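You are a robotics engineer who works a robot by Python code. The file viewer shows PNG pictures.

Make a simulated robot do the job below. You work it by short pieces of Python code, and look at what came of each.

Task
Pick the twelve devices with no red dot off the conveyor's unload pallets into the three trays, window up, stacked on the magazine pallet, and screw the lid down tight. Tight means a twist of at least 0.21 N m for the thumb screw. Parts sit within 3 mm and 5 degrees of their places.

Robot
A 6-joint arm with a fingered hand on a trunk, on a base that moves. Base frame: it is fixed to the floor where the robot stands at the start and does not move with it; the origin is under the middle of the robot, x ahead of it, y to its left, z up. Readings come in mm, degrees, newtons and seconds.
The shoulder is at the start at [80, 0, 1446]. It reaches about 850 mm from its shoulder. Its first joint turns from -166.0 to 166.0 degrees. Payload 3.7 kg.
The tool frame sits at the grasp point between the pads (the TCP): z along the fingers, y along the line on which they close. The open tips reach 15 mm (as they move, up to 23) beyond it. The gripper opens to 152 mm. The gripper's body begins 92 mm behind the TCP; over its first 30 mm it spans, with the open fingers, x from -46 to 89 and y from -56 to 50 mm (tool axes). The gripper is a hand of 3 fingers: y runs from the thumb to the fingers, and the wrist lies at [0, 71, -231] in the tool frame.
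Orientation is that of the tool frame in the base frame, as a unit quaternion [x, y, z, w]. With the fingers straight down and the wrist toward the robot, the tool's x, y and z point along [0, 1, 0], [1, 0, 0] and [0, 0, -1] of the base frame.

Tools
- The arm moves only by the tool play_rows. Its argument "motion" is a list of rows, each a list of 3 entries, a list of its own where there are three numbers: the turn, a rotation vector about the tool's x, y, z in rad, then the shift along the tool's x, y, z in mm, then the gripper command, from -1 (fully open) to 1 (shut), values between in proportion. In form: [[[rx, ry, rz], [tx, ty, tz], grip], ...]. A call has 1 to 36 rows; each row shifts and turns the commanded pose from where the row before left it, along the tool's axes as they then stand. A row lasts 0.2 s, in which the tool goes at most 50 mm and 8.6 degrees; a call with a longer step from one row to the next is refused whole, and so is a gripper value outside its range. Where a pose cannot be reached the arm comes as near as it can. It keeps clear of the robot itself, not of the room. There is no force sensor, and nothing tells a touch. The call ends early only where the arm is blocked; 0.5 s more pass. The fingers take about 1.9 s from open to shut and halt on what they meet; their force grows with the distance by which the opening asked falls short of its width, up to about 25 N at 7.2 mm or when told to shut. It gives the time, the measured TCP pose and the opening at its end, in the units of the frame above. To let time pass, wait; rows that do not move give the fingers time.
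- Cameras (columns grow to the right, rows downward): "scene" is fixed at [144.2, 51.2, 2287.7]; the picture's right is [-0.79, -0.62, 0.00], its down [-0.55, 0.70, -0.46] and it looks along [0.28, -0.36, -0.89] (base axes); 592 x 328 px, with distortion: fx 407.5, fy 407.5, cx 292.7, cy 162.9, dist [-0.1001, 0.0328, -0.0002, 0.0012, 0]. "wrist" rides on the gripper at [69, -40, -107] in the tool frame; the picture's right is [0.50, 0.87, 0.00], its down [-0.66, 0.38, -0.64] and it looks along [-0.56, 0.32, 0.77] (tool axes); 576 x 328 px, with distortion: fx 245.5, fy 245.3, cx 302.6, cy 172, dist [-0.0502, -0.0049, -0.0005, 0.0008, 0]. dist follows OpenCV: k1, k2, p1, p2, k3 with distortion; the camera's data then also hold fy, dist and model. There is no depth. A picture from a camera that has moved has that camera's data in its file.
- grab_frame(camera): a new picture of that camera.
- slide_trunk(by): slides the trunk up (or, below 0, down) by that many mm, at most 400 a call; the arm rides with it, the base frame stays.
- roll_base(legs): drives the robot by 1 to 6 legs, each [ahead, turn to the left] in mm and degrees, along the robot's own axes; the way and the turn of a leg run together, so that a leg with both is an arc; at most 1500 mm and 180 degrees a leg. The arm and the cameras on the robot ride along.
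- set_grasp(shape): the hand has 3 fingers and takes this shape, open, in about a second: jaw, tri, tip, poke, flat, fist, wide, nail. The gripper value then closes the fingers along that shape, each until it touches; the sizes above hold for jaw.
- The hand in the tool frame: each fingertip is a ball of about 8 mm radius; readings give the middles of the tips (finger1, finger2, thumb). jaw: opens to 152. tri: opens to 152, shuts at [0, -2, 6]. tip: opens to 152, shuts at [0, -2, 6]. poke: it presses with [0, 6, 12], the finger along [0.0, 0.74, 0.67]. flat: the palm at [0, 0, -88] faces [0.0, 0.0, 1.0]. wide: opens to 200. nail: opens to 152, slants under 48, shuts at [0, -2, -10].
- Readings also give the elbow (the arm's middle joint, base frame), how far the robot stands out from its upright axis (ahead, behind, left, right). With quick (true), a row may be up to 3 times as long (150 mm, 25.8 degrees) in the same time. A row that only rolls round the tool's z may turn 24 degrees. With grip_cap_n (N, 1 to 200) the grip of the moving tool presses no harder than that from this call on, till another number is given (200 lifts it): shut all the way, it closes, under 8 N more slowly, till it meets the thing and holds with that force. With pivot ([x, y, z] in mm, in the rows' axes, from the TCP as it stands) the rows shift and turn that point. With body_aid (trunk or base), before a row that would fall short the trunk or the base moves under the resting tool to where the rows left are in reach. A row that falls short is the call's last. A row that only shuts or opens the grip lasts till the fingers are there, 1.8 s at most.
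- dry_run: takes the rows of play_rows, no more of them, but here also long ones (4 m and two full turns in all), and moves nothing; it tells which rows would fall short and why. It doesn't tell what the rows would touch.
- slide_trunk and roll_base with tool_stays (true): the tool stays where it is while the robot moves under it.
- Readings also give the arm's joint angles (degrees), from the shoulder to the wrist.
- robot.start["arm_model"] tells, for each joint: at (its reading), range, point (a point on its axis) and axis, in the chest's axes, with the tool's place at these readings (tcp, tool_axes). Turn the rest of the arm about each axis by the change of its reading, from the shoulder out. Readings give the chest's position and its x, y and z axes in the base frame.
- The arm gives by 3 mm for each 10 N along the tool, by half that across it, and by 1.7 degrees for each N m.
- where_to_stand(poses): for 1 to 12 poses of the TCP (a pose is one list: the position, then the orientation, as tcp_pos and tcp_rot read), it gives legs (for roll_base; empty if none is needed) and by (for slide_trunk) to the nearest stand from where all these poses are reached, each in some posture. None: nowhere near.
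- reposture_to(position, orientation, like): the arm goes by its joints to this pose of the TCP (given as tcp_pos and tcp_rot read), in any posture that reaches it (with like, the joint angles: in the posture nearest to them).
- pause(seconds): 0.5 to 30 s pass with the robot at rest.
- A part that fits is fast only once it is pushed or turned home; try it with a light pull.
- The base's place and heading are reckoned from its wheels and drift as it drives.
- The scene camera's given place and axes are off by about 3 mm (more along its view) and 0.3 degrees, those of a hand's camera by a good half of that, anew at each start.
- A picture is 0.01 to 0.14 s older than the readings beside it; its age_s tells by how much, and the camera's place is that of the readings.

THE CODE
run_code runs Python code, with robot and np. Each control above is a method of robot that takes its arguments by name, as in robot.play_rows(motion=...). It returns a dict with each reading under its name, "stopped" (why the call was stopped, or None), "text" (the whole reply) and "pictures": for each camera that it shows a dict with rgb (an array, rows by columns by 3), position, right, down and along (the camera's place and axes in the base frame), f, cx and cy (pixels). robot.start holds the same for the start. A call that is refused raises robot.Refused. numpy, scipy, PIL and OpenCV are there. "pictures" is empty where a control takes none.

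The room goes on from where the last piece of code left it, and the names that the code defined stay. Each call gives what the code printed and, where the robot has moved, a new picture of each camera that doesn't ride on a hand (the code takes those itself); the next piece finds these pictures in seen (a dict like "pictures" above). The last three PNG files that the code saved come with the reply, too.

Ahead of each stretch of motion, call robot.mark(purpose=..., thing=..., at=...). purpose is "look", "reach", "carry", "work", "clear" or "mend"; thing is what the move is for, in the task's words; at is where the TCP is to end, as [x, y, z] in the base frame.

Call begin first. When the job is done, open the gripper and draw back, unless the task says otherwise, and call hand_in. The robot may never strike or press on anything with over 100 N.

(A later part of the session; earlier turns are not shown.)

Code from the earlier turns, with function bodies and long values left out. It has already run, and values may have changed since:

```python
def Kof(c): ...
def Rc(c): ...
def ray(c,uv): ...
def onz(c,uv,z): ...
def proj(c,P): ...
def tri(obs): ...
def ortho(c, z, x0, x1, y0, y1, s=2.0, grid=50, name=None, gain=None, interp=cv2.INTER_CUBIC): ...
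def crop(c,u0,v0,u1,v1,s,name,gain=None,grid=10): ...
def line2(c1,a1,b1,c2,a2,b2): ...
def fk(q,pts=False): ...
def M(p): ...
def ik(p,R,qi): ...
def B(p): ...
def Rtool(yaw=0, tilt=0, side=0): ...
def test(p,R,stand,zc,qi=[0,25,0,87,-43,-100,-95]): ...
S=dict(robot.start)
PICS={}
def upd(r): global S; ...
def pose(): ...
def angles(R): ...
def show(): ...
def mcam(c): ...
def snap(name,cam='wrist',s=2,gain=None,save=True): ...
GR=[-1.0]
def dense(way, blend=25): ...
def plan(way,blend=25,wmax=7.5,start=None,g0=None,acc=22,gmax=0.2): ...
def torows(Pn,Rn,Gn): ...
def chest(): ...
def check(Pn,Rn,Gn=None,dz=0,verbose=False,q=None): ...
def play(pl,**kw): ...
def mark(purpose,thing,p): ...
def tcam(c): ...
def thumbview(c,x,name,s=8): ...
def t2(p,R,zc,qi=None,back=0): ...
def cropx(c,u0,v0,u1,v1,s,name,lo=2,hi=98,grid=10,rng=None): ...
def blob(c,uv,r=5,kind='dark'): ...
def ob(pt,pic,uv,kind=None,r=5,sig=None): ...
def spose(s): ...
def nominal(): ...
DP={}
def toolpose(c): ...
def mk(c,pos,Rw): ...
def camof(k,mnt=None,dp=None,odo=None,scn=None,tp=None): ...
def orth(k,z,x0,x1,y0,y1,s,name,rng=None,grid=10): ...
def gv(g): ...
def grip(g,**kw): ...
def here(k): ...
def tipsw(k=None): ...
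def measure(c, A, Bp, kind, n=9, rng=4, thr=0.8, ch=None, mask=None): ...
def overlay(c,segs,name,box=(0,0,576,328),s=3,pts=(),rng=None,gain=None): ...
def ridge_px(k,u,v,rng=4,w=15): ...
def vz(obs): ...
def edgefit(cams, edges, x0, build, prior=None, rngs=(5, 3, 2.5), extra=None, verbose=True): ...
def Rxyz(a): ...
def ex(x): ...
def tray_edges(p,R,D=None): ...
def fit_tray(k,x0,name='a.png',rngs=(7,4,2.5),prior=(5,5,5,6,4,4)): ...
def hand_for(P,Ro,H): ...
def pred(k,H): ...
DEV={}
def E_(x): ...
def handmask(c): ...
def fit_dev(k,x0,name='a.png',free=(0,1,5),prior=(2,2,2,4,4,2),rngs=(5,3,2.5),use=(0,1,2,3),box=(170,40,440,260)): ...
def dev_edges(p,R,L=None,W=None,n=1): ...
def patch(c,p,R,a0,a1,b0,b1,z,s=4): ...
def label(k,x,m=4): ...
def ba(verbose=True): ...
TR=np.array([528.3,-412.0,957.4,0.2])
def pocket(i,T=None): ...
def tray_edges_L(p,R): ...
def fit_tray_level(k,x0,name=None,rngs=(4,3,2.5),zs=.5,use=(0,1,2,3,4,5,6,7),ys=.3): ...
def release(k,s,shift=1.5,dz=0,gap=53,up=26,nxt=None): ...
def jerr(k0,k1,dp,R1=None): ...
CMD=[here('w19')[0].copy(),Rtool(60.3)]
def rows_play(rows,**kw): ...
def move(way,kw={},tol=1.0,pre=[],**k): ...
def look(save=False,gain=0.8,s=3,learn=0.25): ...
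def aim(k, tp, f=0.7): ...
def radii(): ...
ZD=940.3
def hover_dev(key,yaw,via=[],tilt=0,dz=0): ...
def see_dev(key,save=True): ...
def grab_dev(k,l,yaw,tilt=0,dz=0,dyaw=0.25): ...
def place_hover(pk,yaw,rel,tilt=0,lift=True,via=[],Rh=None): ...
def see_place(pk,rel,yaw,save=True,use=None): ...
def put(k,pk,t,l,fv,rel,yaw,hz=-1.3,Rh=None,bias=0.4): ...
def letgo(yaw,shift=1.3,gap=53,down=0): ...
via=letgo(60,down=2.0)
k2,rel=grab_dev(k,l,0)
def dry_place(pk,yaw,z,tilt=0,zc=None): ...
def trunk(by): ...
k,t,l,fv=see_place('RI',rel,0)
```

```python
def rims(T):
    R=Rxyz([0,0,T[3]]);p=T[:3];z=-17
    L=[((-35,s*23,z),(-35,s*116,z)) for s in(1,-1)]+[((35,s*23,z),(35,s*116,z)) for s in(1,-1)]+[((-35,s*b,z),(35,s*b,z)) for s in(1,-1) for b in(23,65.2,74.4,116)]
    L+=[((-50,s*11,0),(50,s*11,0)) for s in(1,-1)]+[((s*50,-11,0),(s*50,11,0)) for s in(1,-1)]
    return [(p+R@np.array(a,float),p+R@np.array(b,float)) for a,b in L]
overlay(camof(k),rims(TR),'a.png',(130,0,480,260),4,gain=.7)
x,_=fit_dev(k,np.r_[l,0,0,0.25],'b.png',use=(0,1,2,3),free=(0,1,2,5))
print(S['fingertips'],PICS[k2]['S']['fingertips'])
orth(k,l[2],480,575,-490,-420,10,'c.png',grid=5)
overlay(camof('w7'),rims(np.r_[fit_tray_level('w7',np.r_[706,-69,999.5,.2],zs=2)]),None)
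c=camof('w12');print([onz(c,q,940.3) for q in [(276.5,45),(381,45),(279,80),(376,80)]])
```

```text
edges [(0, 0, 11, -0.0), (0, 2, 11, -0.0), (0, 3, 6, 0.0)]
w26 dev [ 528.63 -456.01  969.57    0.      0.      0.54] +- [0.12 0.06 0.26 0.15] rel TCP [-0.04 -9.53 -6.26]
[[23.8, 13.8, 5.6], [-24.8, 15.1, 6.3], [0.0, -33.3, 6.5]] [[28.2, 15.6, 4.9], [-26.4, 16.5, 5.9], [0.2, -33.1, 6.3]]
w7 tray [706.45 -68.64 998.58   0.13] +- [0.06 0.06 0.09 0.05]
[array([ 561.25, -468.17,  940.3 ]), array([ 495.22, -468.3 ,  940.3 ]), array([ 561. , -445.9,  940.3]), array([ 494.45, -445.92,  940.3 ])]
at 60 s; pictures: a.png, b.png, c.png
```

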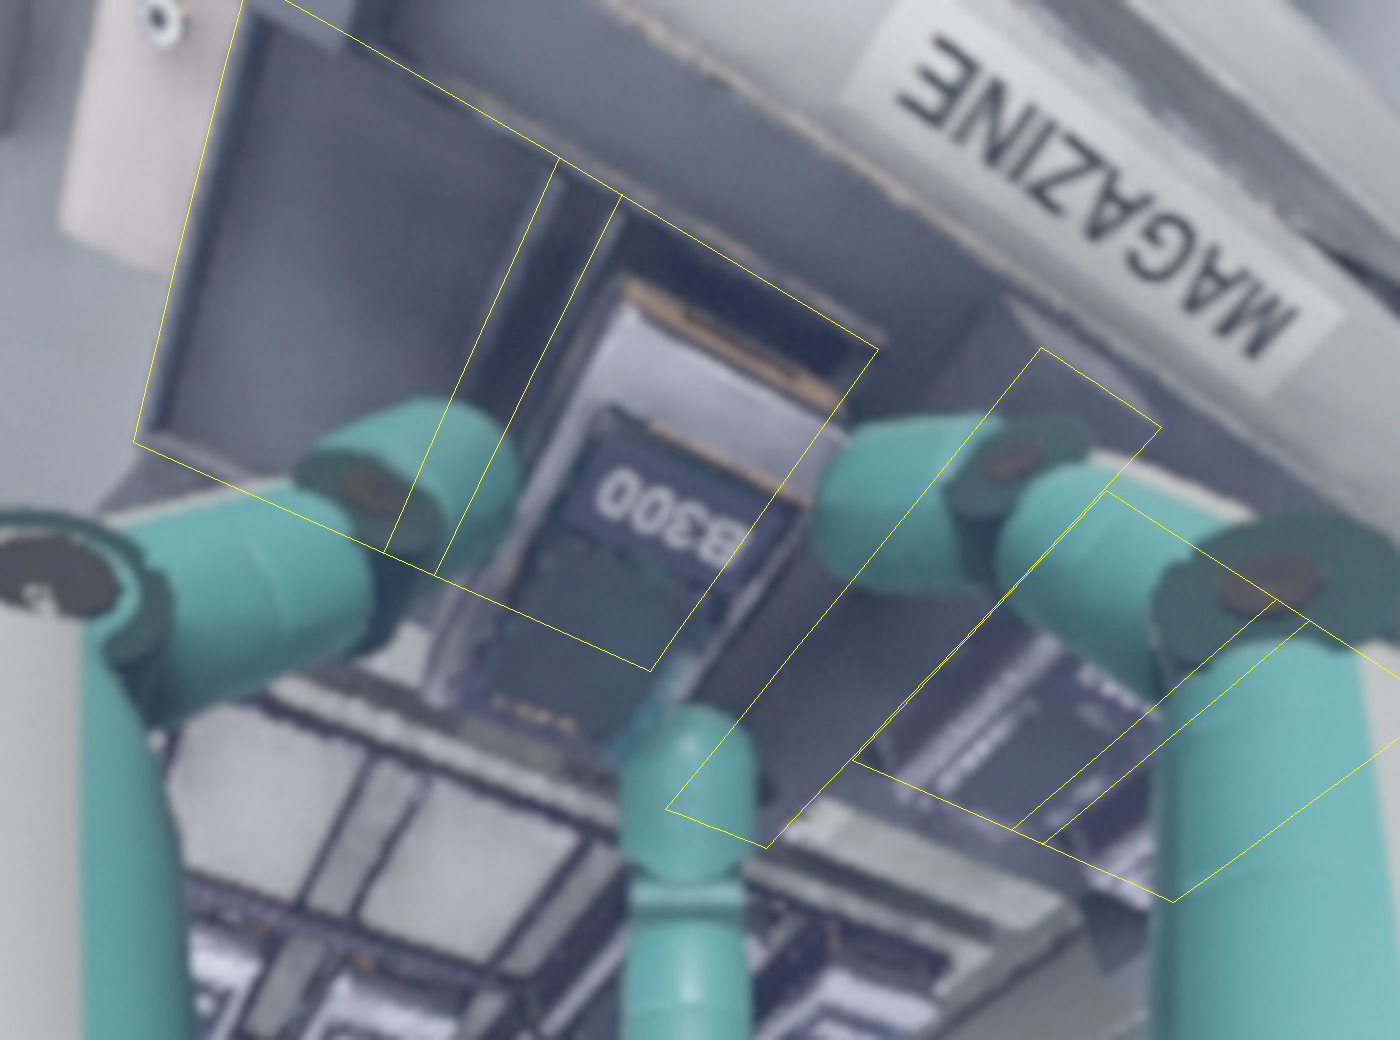

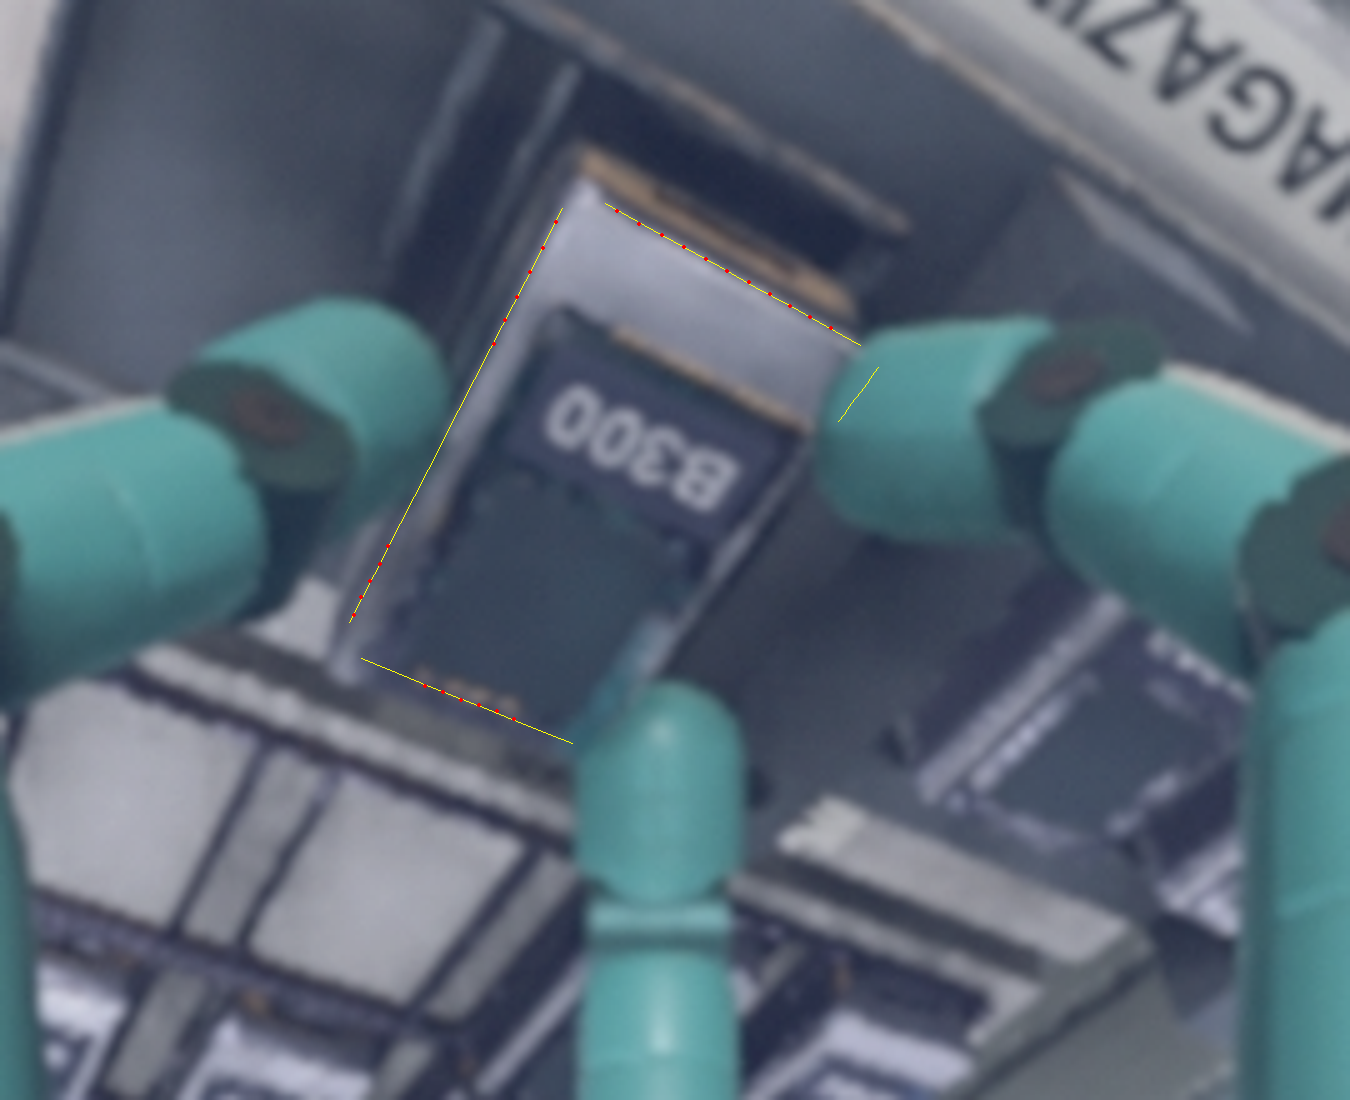

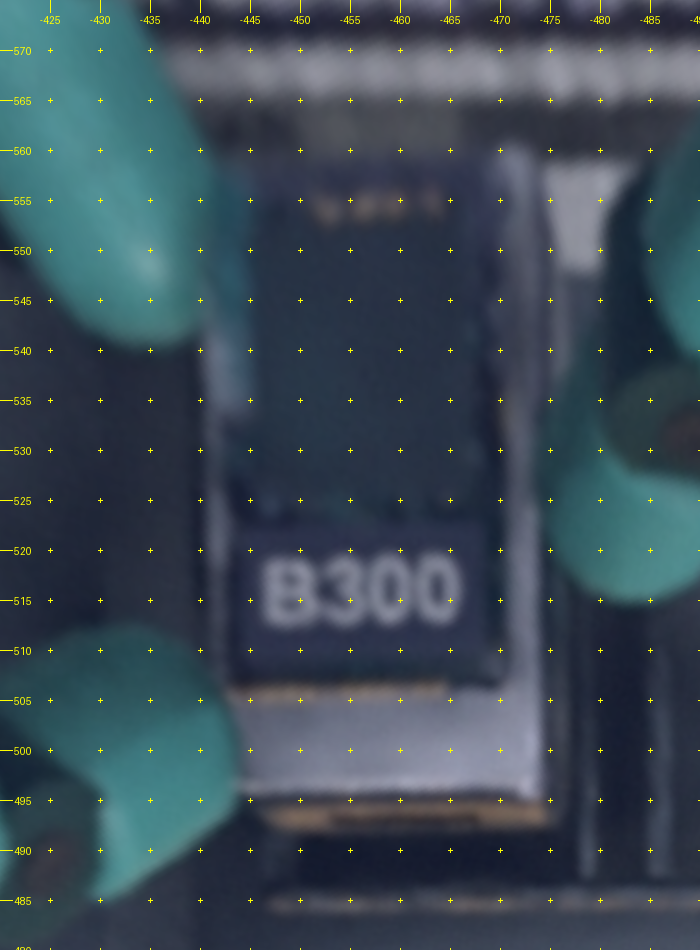

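```python
t=TR+[-.4,.3,0,0]
put(k,'RI',t,l,fv,rel,0,hz=-2.5,bias=0.6)
def see_place(pk,rel,yaw,save=True):
    k=look(save=False);p=here(k)[0];s=1 if yaw>30 else -1
    if s>0:
        t=fit_tray_level(k,TR,None,use=(0,1,2,3,4,5) if pk=='LI' else (2,3));t=TR+np.clip(t-TR,-1.5,1.5)*[.7,.7,0,0]
    else: t=TR+[-.4,.2,0,0]
    l,sc=label(k,np.r_[p+[rel[0],s*9.9,rel[2]],0,0,0]);T=tipsw(k);pair=[0,2] if s>0 else [0,1];sg=1 if s>0 else 2
    fv=(T[pair,1].mean()+T[sg,1])/2
    print('label',l,round(sc,2),'rel',l-p,'finger v',round(fv-p[1],1),'radii',radii(),'off pocket',l-pocket(pk,t))
    if save: overlay(camof(k),rims(t),'place.png',(110,0,500,270),3,gain=.75)
    return k,t,l,fv
k,t,l,fv=see_place('RI',rel,0)
off=l-pocket('RI',t);assert abs(off[0])<2.5 and abs(off[1])<2.8
via=letgo(0,down=off[2]+2.6)
move(via[:1]+[(via[1][0],via[1][1],GR[0],22)])
k=look(save=True);print(label(k,np.r_[pocket('RI')+[0,0,-5.2],0,0,0]),pocket('RI'))
```

```text
rows 4 ik err 0.0 qmin [   3.    3.    0.  110.  -43. -111. -109.] qmax [   3.    4.    0.  114.  -42. -107. -106.] elbow zmin [ 274. -376. 1117.]
w27 t 60.8 p [ 528.28 -446.58  960.34] [ 0.17  0.07 -0.1 ] lag [-0.18 -0.06  3.16] [-0.07 -0.1  -0.05] gap 47.8 q [2.6, 2.8, 0.0, 111.1, -42.6, -108.1, -105.9]
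label [ 527.97 -456.51  958.7 ] 0.89 rel [-0.31 -9.93 -1.64] finger v -10.0 radii [27.8 27.6 34.2] off pocket [-0.09 -0.71  1.3 ]
rows 3 ik err 0.0 qmin [   3.    3.    0.  110.  -44. -112. -110.] qmax [   3.    4.    0.  115.  -42. -107. -105.] elbow zmin [ 273. -377. 1115.]
w28 t 63.5 p [ 527.31 -448.11  984.58] [ 0.34 -0.1  -0.1 ] lag [-1.11  0.73 -0.98] [-0.05  0.1   0.13] gap 54.3 q [2.9, 4.1, 0.0, 115.2, -44.0, -111.9, -110.3]
(array([ 528.8 , -457.09,  952.2 ]), 0.8440223932266235) [ 528.45 -456.    957.4 ]
at 64 s; pictures: scene, place.png, w28.png
```

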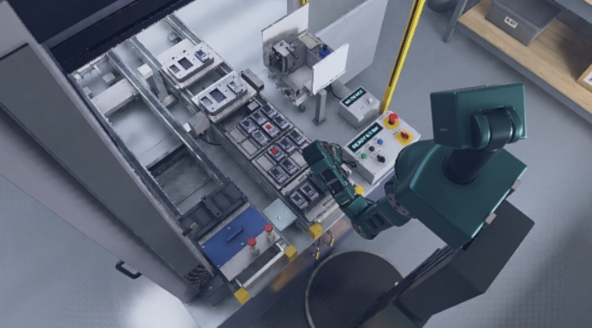

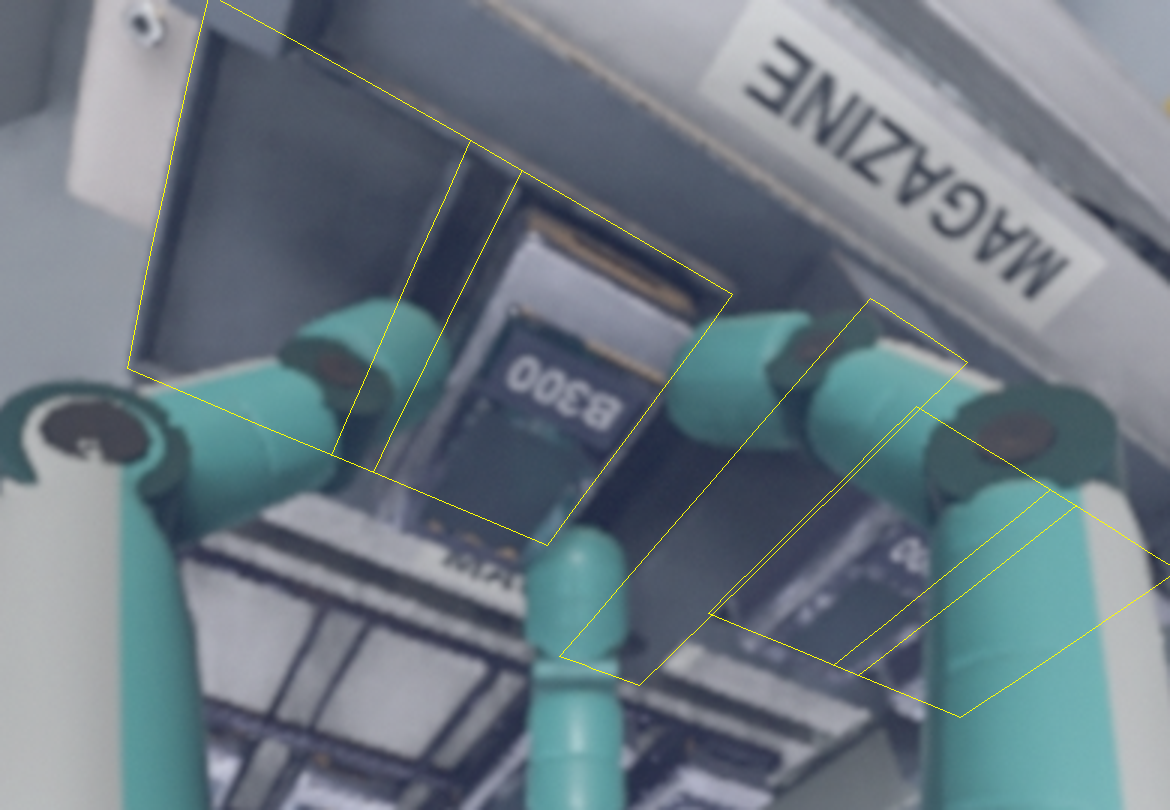

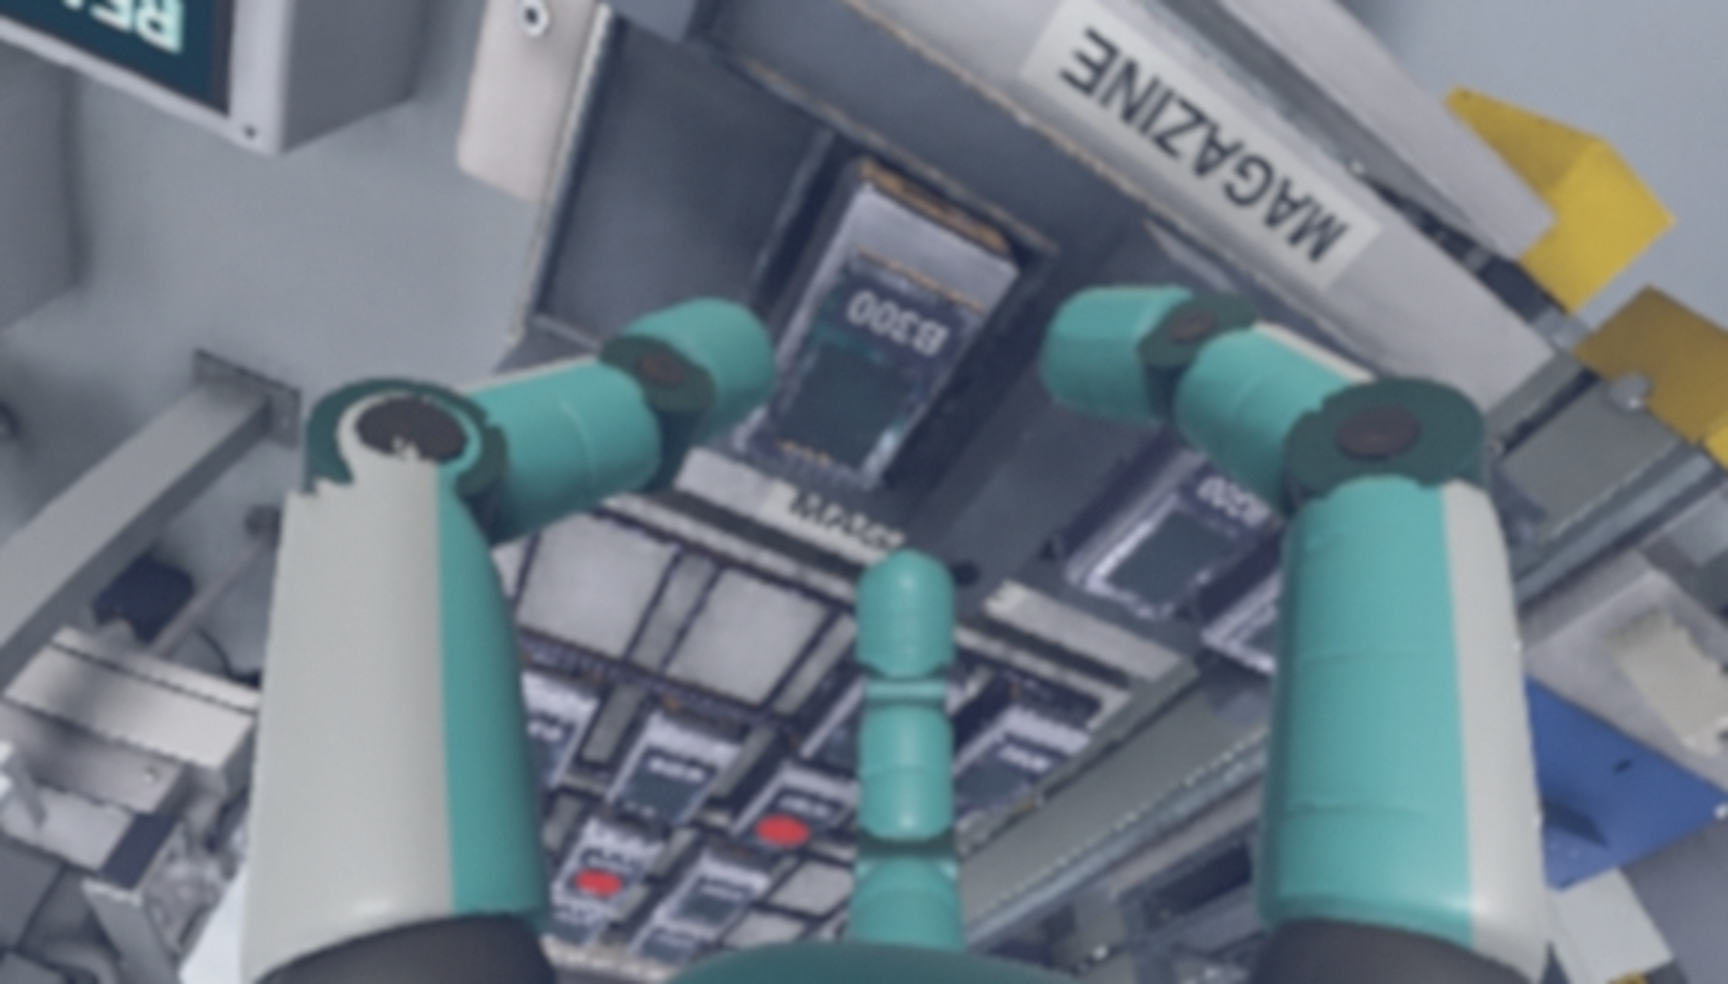

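```python
def see_dev(key,yaw,save=True):
    k=look(save=False);d=DEV[key];l,sc=label(k,np.r_[d[:2],ZD,0,0,.25])
    x,_=fit_dev(k,np.r_[l,0,0,.25],None,use=(0,2) if yaw<30 else (0,2,3))
    print('label',l,round(sc,2),'shift',l[:2]-d[:2],'radii',radii())
    if yaw<30: l=np.array([(l[0]+x[0])/2,(2*l[1]+x[1])/3,ZD])
    if save: overlay(camof(k),[e[:2] for e in dev_edges(l,Rxyz([0,0,.25]))],'pick.png',(110,0,500,270),3,gain=.75)
    assert sc>0.7 and np.abs(l[:2]-d[:2]).max()<3.5,'device not found'
    return k,l,sc
hover_dev((1,2),0,via=[((560,-440,992),Rtool(0),gv(56),40,20)])
k,l,sc=see_dev((1,2),0)
k2,rel=grab_dev(k,l,0)
place_hover('RO',0,rel*[0,1,1])
k,t,l,fv=see_place('RO',rel,0)
```

```text
rows 7 ik err 0.0 qmin [  -7.    4.    0.   79.  -44. -113. -110.] qmax [   3.   26.    0.  115.  -42. -107.  -93.] elbow zmin [ 283. -377. 1118.]
w29 t 65.4 p [ 657.23 -376.08  966.16] [ 0.3  -0.14 -0.1 ] lag [-1.17 -0.68 -0.44] [-0.1   0.14  0.05] gap 56.1 q [-6.6, 25.7, 0.0, 79.2, -41.8, -107.4, -93.0]
edges [(0, 0, 14, 0.0), (0, 1, 12, 0.0)]
w29 dev [ 657.63 -384.34  940.3     0.      0.      0.28] +- [0.06 0.06 0.19] rel TCP [  0.39  -8.26 -25.86]
label [ 658.31 -384.42  940.3 ] 0.92 shift [-0.09 -0.72] radii [35.8 35.9 35.6]
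rows 4 ik err 0.0 qmin [  -7.   25.    0.   75.  -42. -107.  -93.] qmax [  -7.   26.    0.   79.  -41. -103.  -90.] elbow zmin [ 398. -348. 1162.]
w30 t 67.3 p [ 658.81 -373.52  941.01] [ 0.25 -0.04  0.03] lag [ 0.23  2.01 -1.82] [0.03 0.04 0.  ] gap 50.8 q [-6.7, 25.4, 0.0, 74.4, -40.6, -103.5, -89.3]
radii [32.6 32.5 33.2] tips [[630.7, -356.9, 934.5], [686.6, -356.7, 934.9], [659.8, -406.7, 935.3]]
label [ 658.81 -383.05  940.3 ] 0.9252513647079468 rel [-0.   -9.53 -0.71]
rows 9 ik err 0.0 qmin [  -7.    4.    0.   75.  -43. -110. -117.] qmax [  12.   26.    0.  115.  -41. -104.  -90.] elbow zmin [ 283. -387. 1117.]
w31 t 69.6 p [ 529.41 -497.72  974.96] [ 0.31 -0.01 -0.02] lag [ 0.78 -0.12 -1.15] [-0.02  0.01  0.11] gap 47.8 q [12.2, 4.3, 0.0, 112.7, -40.9, -104.7, -114.9]
label [ 528.69 -508.52  974.25] 0.89 rel [ -0.72 -10.81  -0.71] finger v -9.4 radii [28.6 29.3 33.6] off pocket [ 0.46 -1.72 16.85]
at 70 s; pictures: scene, pick.png, place.png
```

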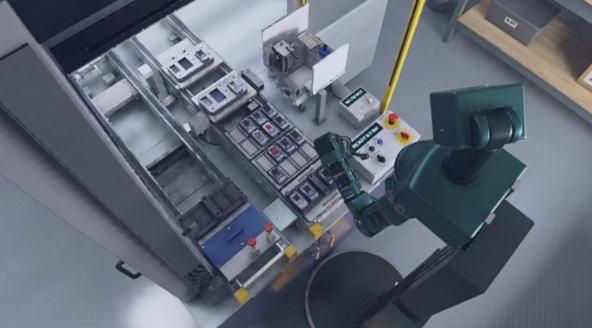

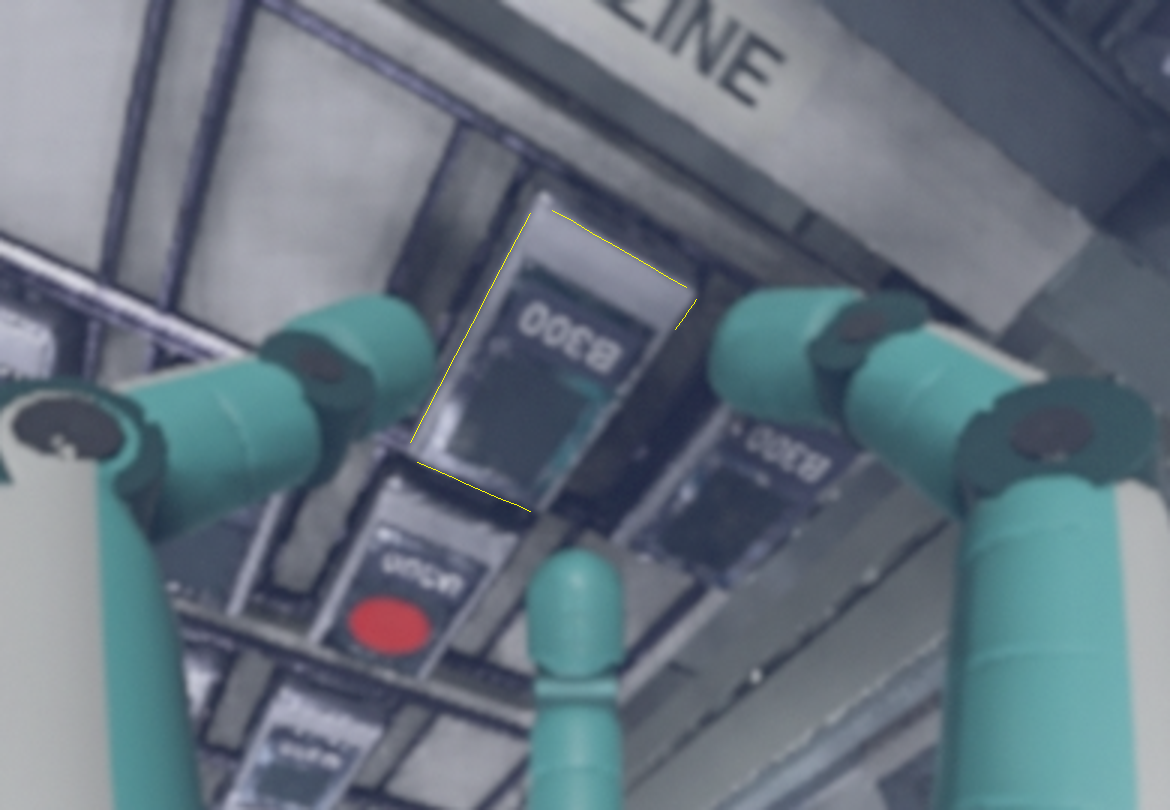

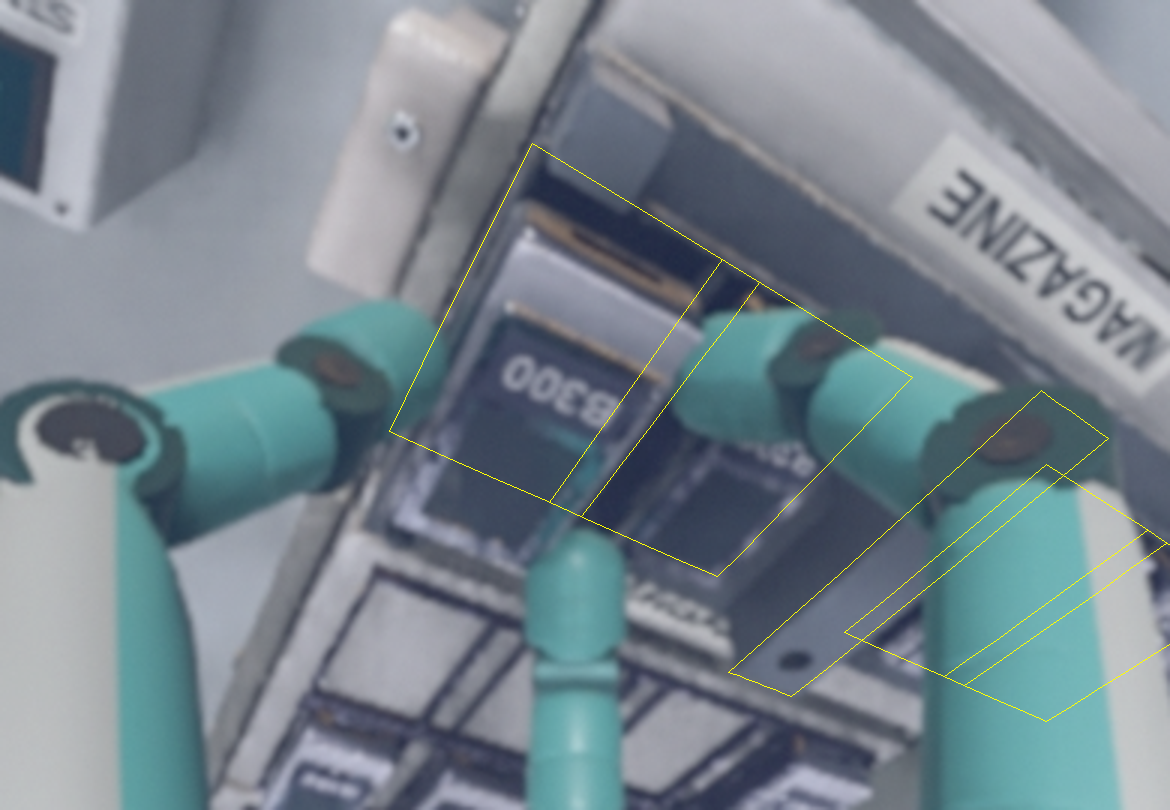

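```python
def finish(k,pk,t,l,fv,rel,yaw):
    inner=pk[1]=='I';s=1 if yaw>30 else -1
    put(k,pk,t,l,fv,rel,yaw,hz=-2.2 if inner else -3.0,bias=1.1 if inner else 0.5)
    k,t,l,fv=see_place(pk,rel,yaw,save=False)
    off=l-pocket(pk,t);assert abs(off[0])<2.6 and abs(off[1])<3.0 and off[2]<3,'not in the pocket'
    return letgo(yaw,down=off[2]+(2.0 if inner else 2.8))
via=finish(k,'RO',t,l,fv,rel,0)
mark('reach','second tray',(706,-72,972))
move(via+[((545,-470,1015),Rtool(58),gv(53),35)])
k=look(save=True)
def seated(k,T,pks=('RO','RI','LI','LO')):
    for pk in pks:
        x0=np.r_[pocket(pk,T)+[0,0,-5.2],0,0,T[3]];l,sc=label(k,x0);print(pk,'label off',(l-x0[:3])[:2],round(sc,2))
    segs=[e[:2] for pk in pks for e in dev_edges(pocket(pk,T)+[0,0,-5.2],Rxyz([0,0,T[3]]))]
    overlay(camof(k),segs,'a.png',(170,0,470,260),5,gain=.8)
t=fit_tray_level(k,TR,None,use=(0,1,2,3,4,5));seated(k,t)
```

```text
rows 4 ik err 0.0 qmin [  12.    3.    0.  110.  -41. -105. -115.] qmax [  12.    4.    0.  113.  -40. -102. -112.] elbow zmin [ 277. -386. 1117.]
w32 t 70.9 p [ 528.24 -497.07  956.94] [ 0.34  0.2  -0.3 ] lag [-0.3   0.05  1.23] [-0.3  -0.21  0.12] gap 48.2 q [12.0, 3.2, 0.0, 109.9, -40.5, -101.5, -112.1]
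label [ 528.34 -506.88  956.23] 0.84 rel [ 0.09 -9.81 -0.71] finger v -9.5 radii [28.6 29.3 33.6] off pocket [ 0.1  -0.08 -1.17]
rows 12 ik err 0.0 qmin [  12.    1.    0.  109.  -41. -105. -164.] qmax [  15.    5.    0.  127.  -13.  -89. -112.] elbow zmin [ 261. -385. 1114.]
w33 t 75.1 p [ 545.   -470.84 1012.83] [57.89  0.12  0.07] lag [ 0.   -0.84 -2.17] [ 0.07 -0.12 -0.11] gap 55.2 q [15.0, 0.5, 0.0, 126.4, -12.6, -88.5, -164.1]
w33 tray [ 527.78 -410.78  958.32    0.26] +- [0.08 0.24 0.26 0.07]
RO label off [-0.65 -0.78] 0.86
RI label off [-0.6   1.59] 0.51
LI label off [-1.11  3.4 ] 0.78
LO label off [-0.42  2.9 ] 0.81
at 75 s; pictures: scene, w33.png, a.png
```

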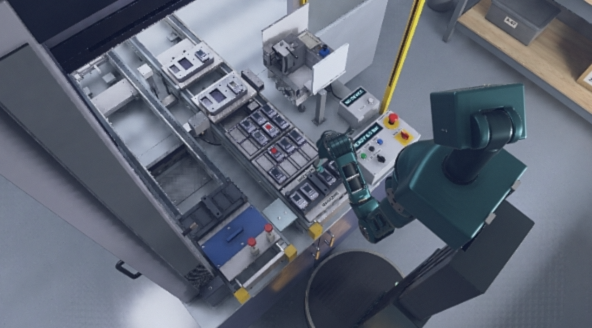

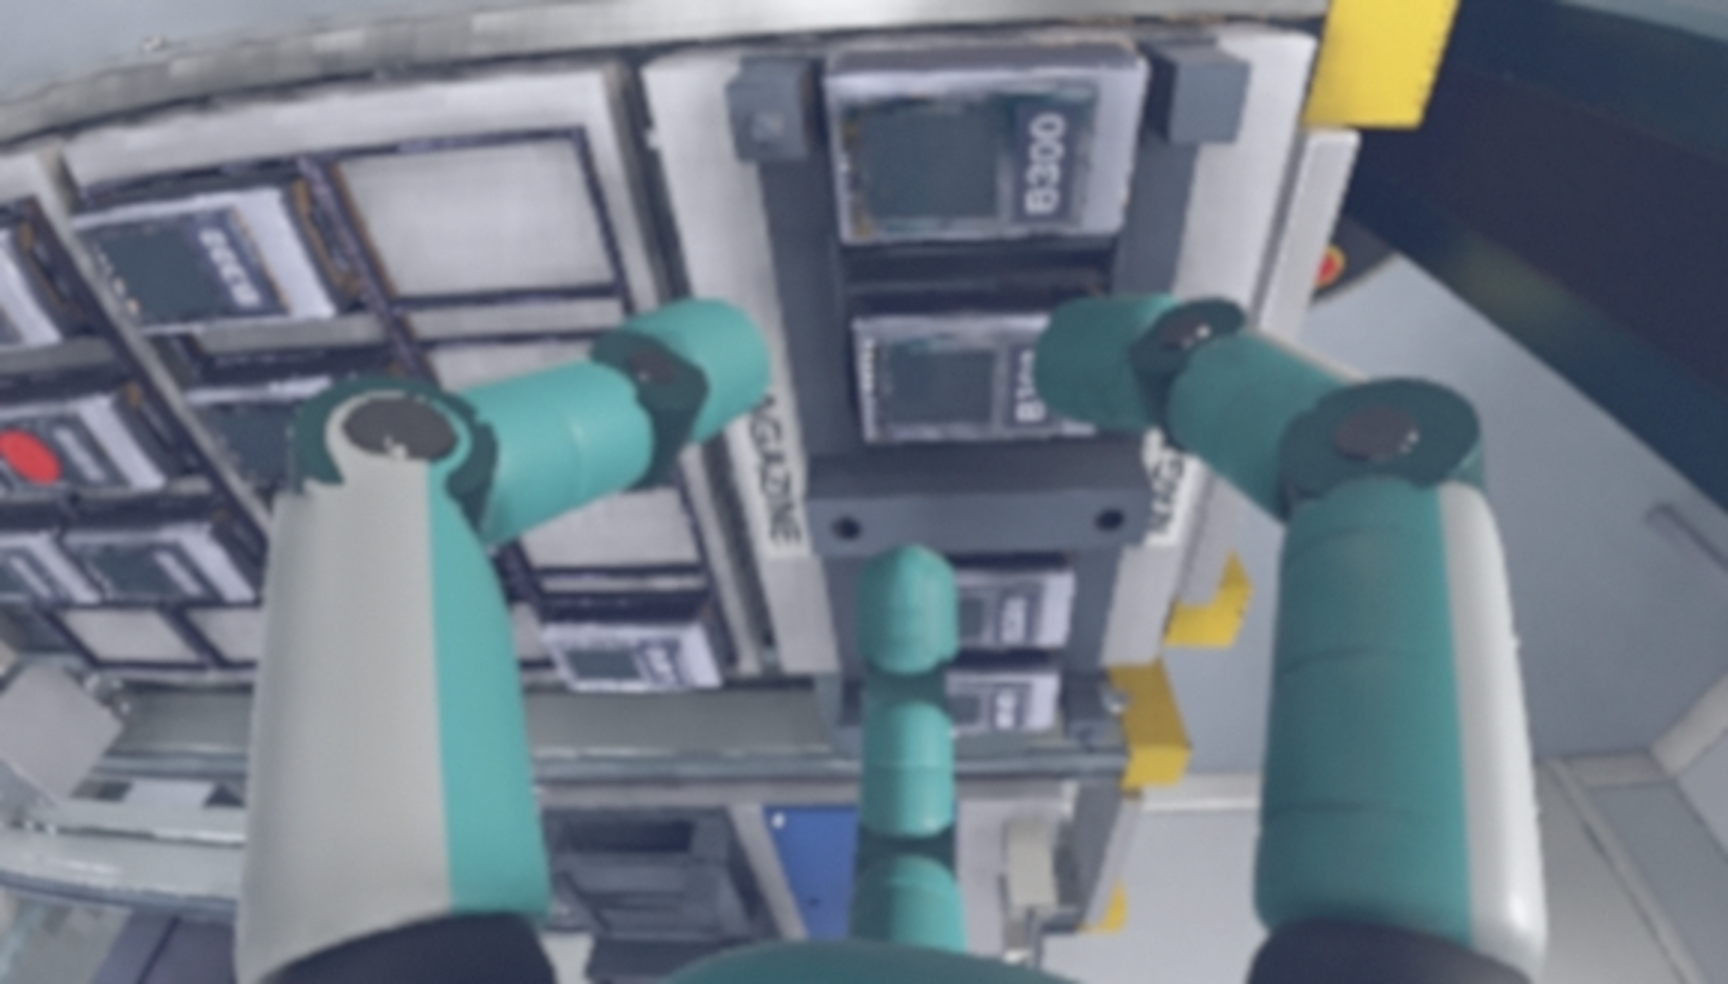

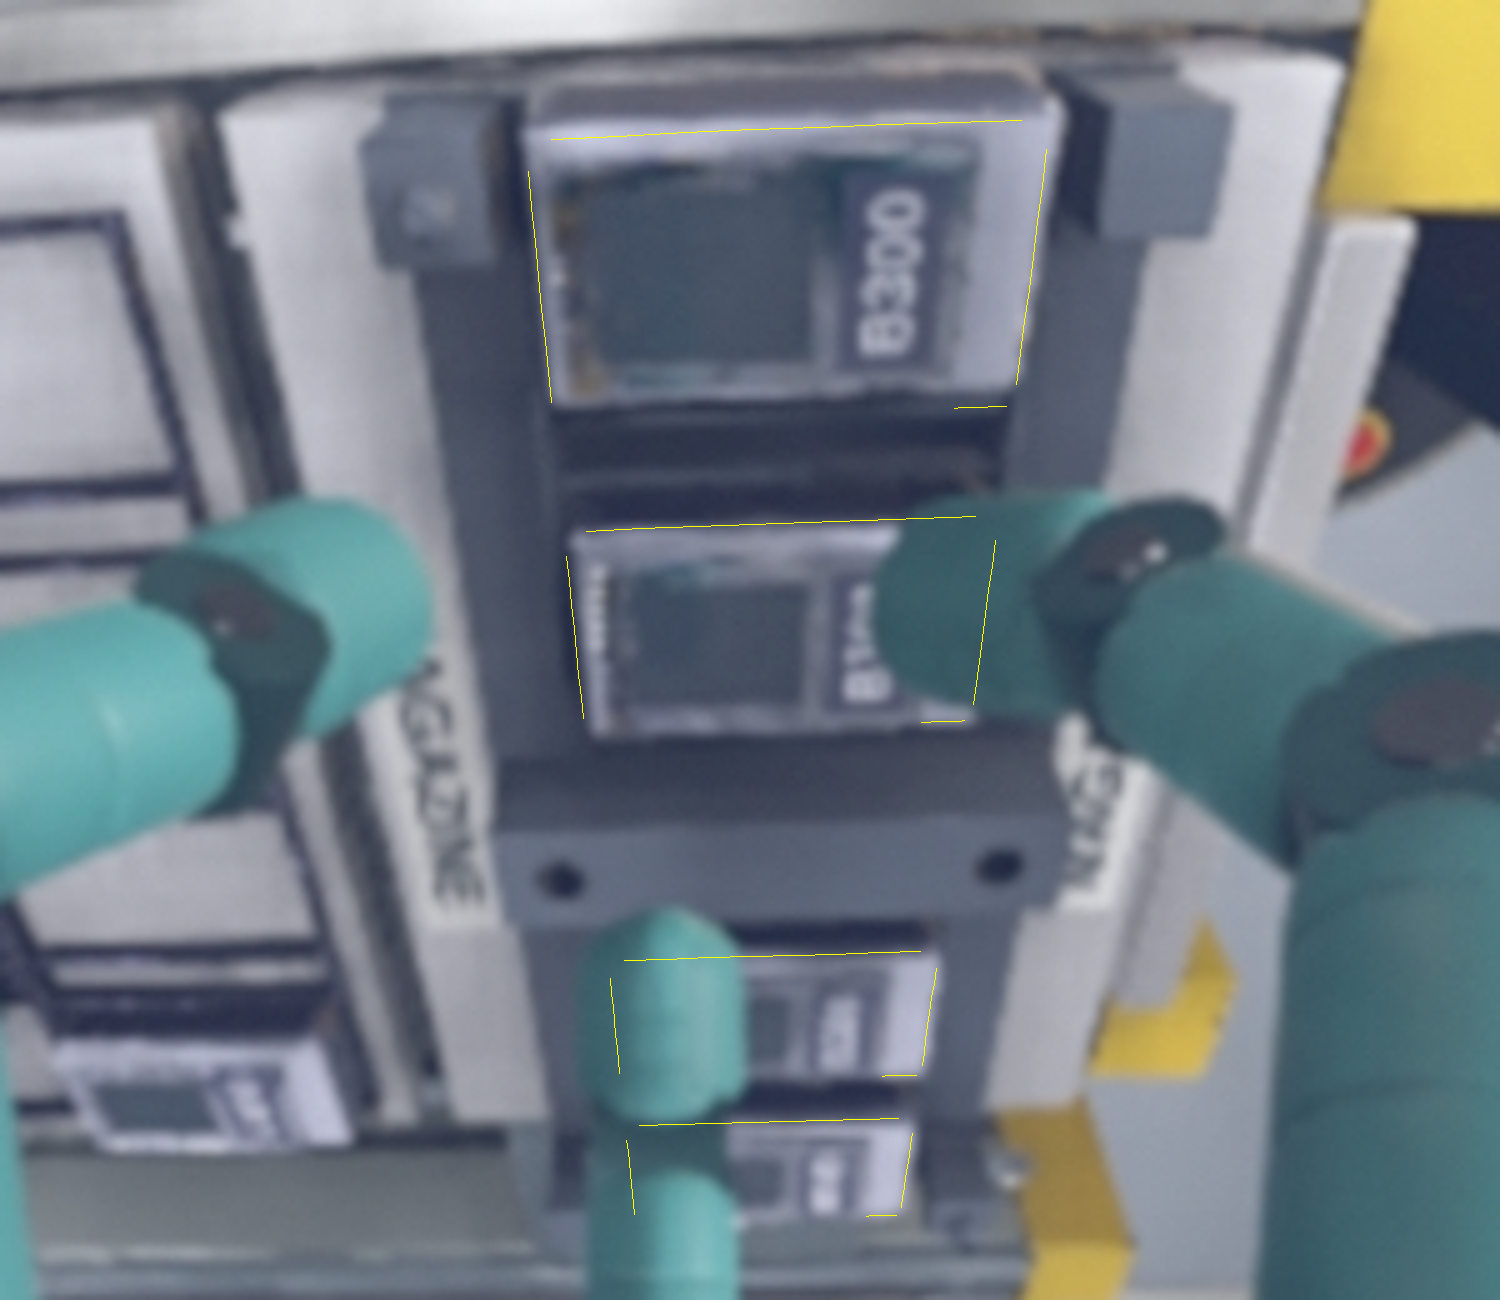

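```python
ob('a1f','w33',(282,175.5),'dark',7);ob('a1n','w33',(369.5,173),'dark',7)
ob('a1f','w19',(233,75),'dark',12);ob('a1n','w19',(374,75),'dark',12)
ob('a1f','w31',(375,220),'dark',8)
ob('red2','w33',(9.5,152.5),'red',14,1.0) if False else None
ob('red2','w28',(199,294),'red',11);ob('red1','w28',(260.5,276.5),'red',12);ob('red1','w29',(239.5,208.5),'red',17);ob('red1','w20',(470,49),'red',30)
ob('lHf','w19',(242,293.5),'dark',4,.6);ob('lHf','w33',(271.5,301),'dark',4,.8);ob('a1f','w28',(321.5,191),'dark',6,0.8)
ba(['a1f','a1n','red1','red2','mHf','mHn']);print({kk:DP[kk][:3] for kk in('w19','w28','w29','w31','w33','w20')})
TB=np.array([706.3,-66.5,973.3])
tp=np.array([706.3,-73,1035])
move([((640,-300,1030),Rtool(60.2),gv(52),45,60),(tp+[0,-10,6],Rtool(60.2),gv(52),45,8),(tp,Rtool(60.2),gv(52),15)])
trunk(-48)
k=look(save=True,gain=.6)
t=fit_tray_level(k,np.r_[TB,.2],'a.png',zs=1.5,rngs=(7,4,2.5),use=(0,1,2,3,4,5,6,8,9),ys=1)
```

```text
mount [-0.12  1.63  1.26 -0.06 -0.25  0.09] +- [0.36 0.54 1.47 0.06 0.09 0.07] cost 26.0
mHf [ 564.96 -410.9   932.54] +- [0.6 0.4 1.5] max res 0.1
mHn [ 489.15 -411.07  932.49] +- [0.5 0.5 1.5] max res 0.2
red1 [ 742.18 -384.05  942.28] +- [0.6 0.4 1.6] max res 0.1
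red2 [ 835.94 -437.65  942.83] +- [1.  0.5 1.8] max res 0.6
a1f [ 564.73 -411.38  959.44] +- [0.7 0.7 1.9] max res 1.5
a1n [ 489.63 -411.54  959.35] +- [0.7 0.9 2.1] max res 0.1
{'w19': array([-0.92,  0.98,  0.03]), 'w28': array([ 0.28, -0.35, -0.1 ]), 'w29': array([0.12, 0.28, 0.2 ]), 'w31': array([ 0.24, -0.06,  0.14]), 'w33': array([ 0.21, -0.24, -0.21]), 'w20': array([-0.12,  0.43,  0.17])}
rows 12 ik err 0.0 qmin [ -36.    0.    0.   52.  -37.  -94. -164.] qmax [  15.   48.    0.  127.  -13.  -84. -113.] elbow zmin [ 260. -384. 1115.]
chest z 1409.6 tcp [706.8  -72.63 986.7 ]
w34 t 79.0 p [706.41 -72.52 986.75] [60.19  0.06  0.03] lag [ 0.11  0.48 -1.25] [ 0.03 -0.06 -0.01] gap 51.9 q [-36.0, 48.0, 0.0, 52.0, -37.0, -84.4, -112.8]
w34 tray [707.13 -65.92 973.51  -0.  ] +- [0.06 0.06 0.09 0.06]
at 79 s; pictures: scene, w34.png, a.png
```

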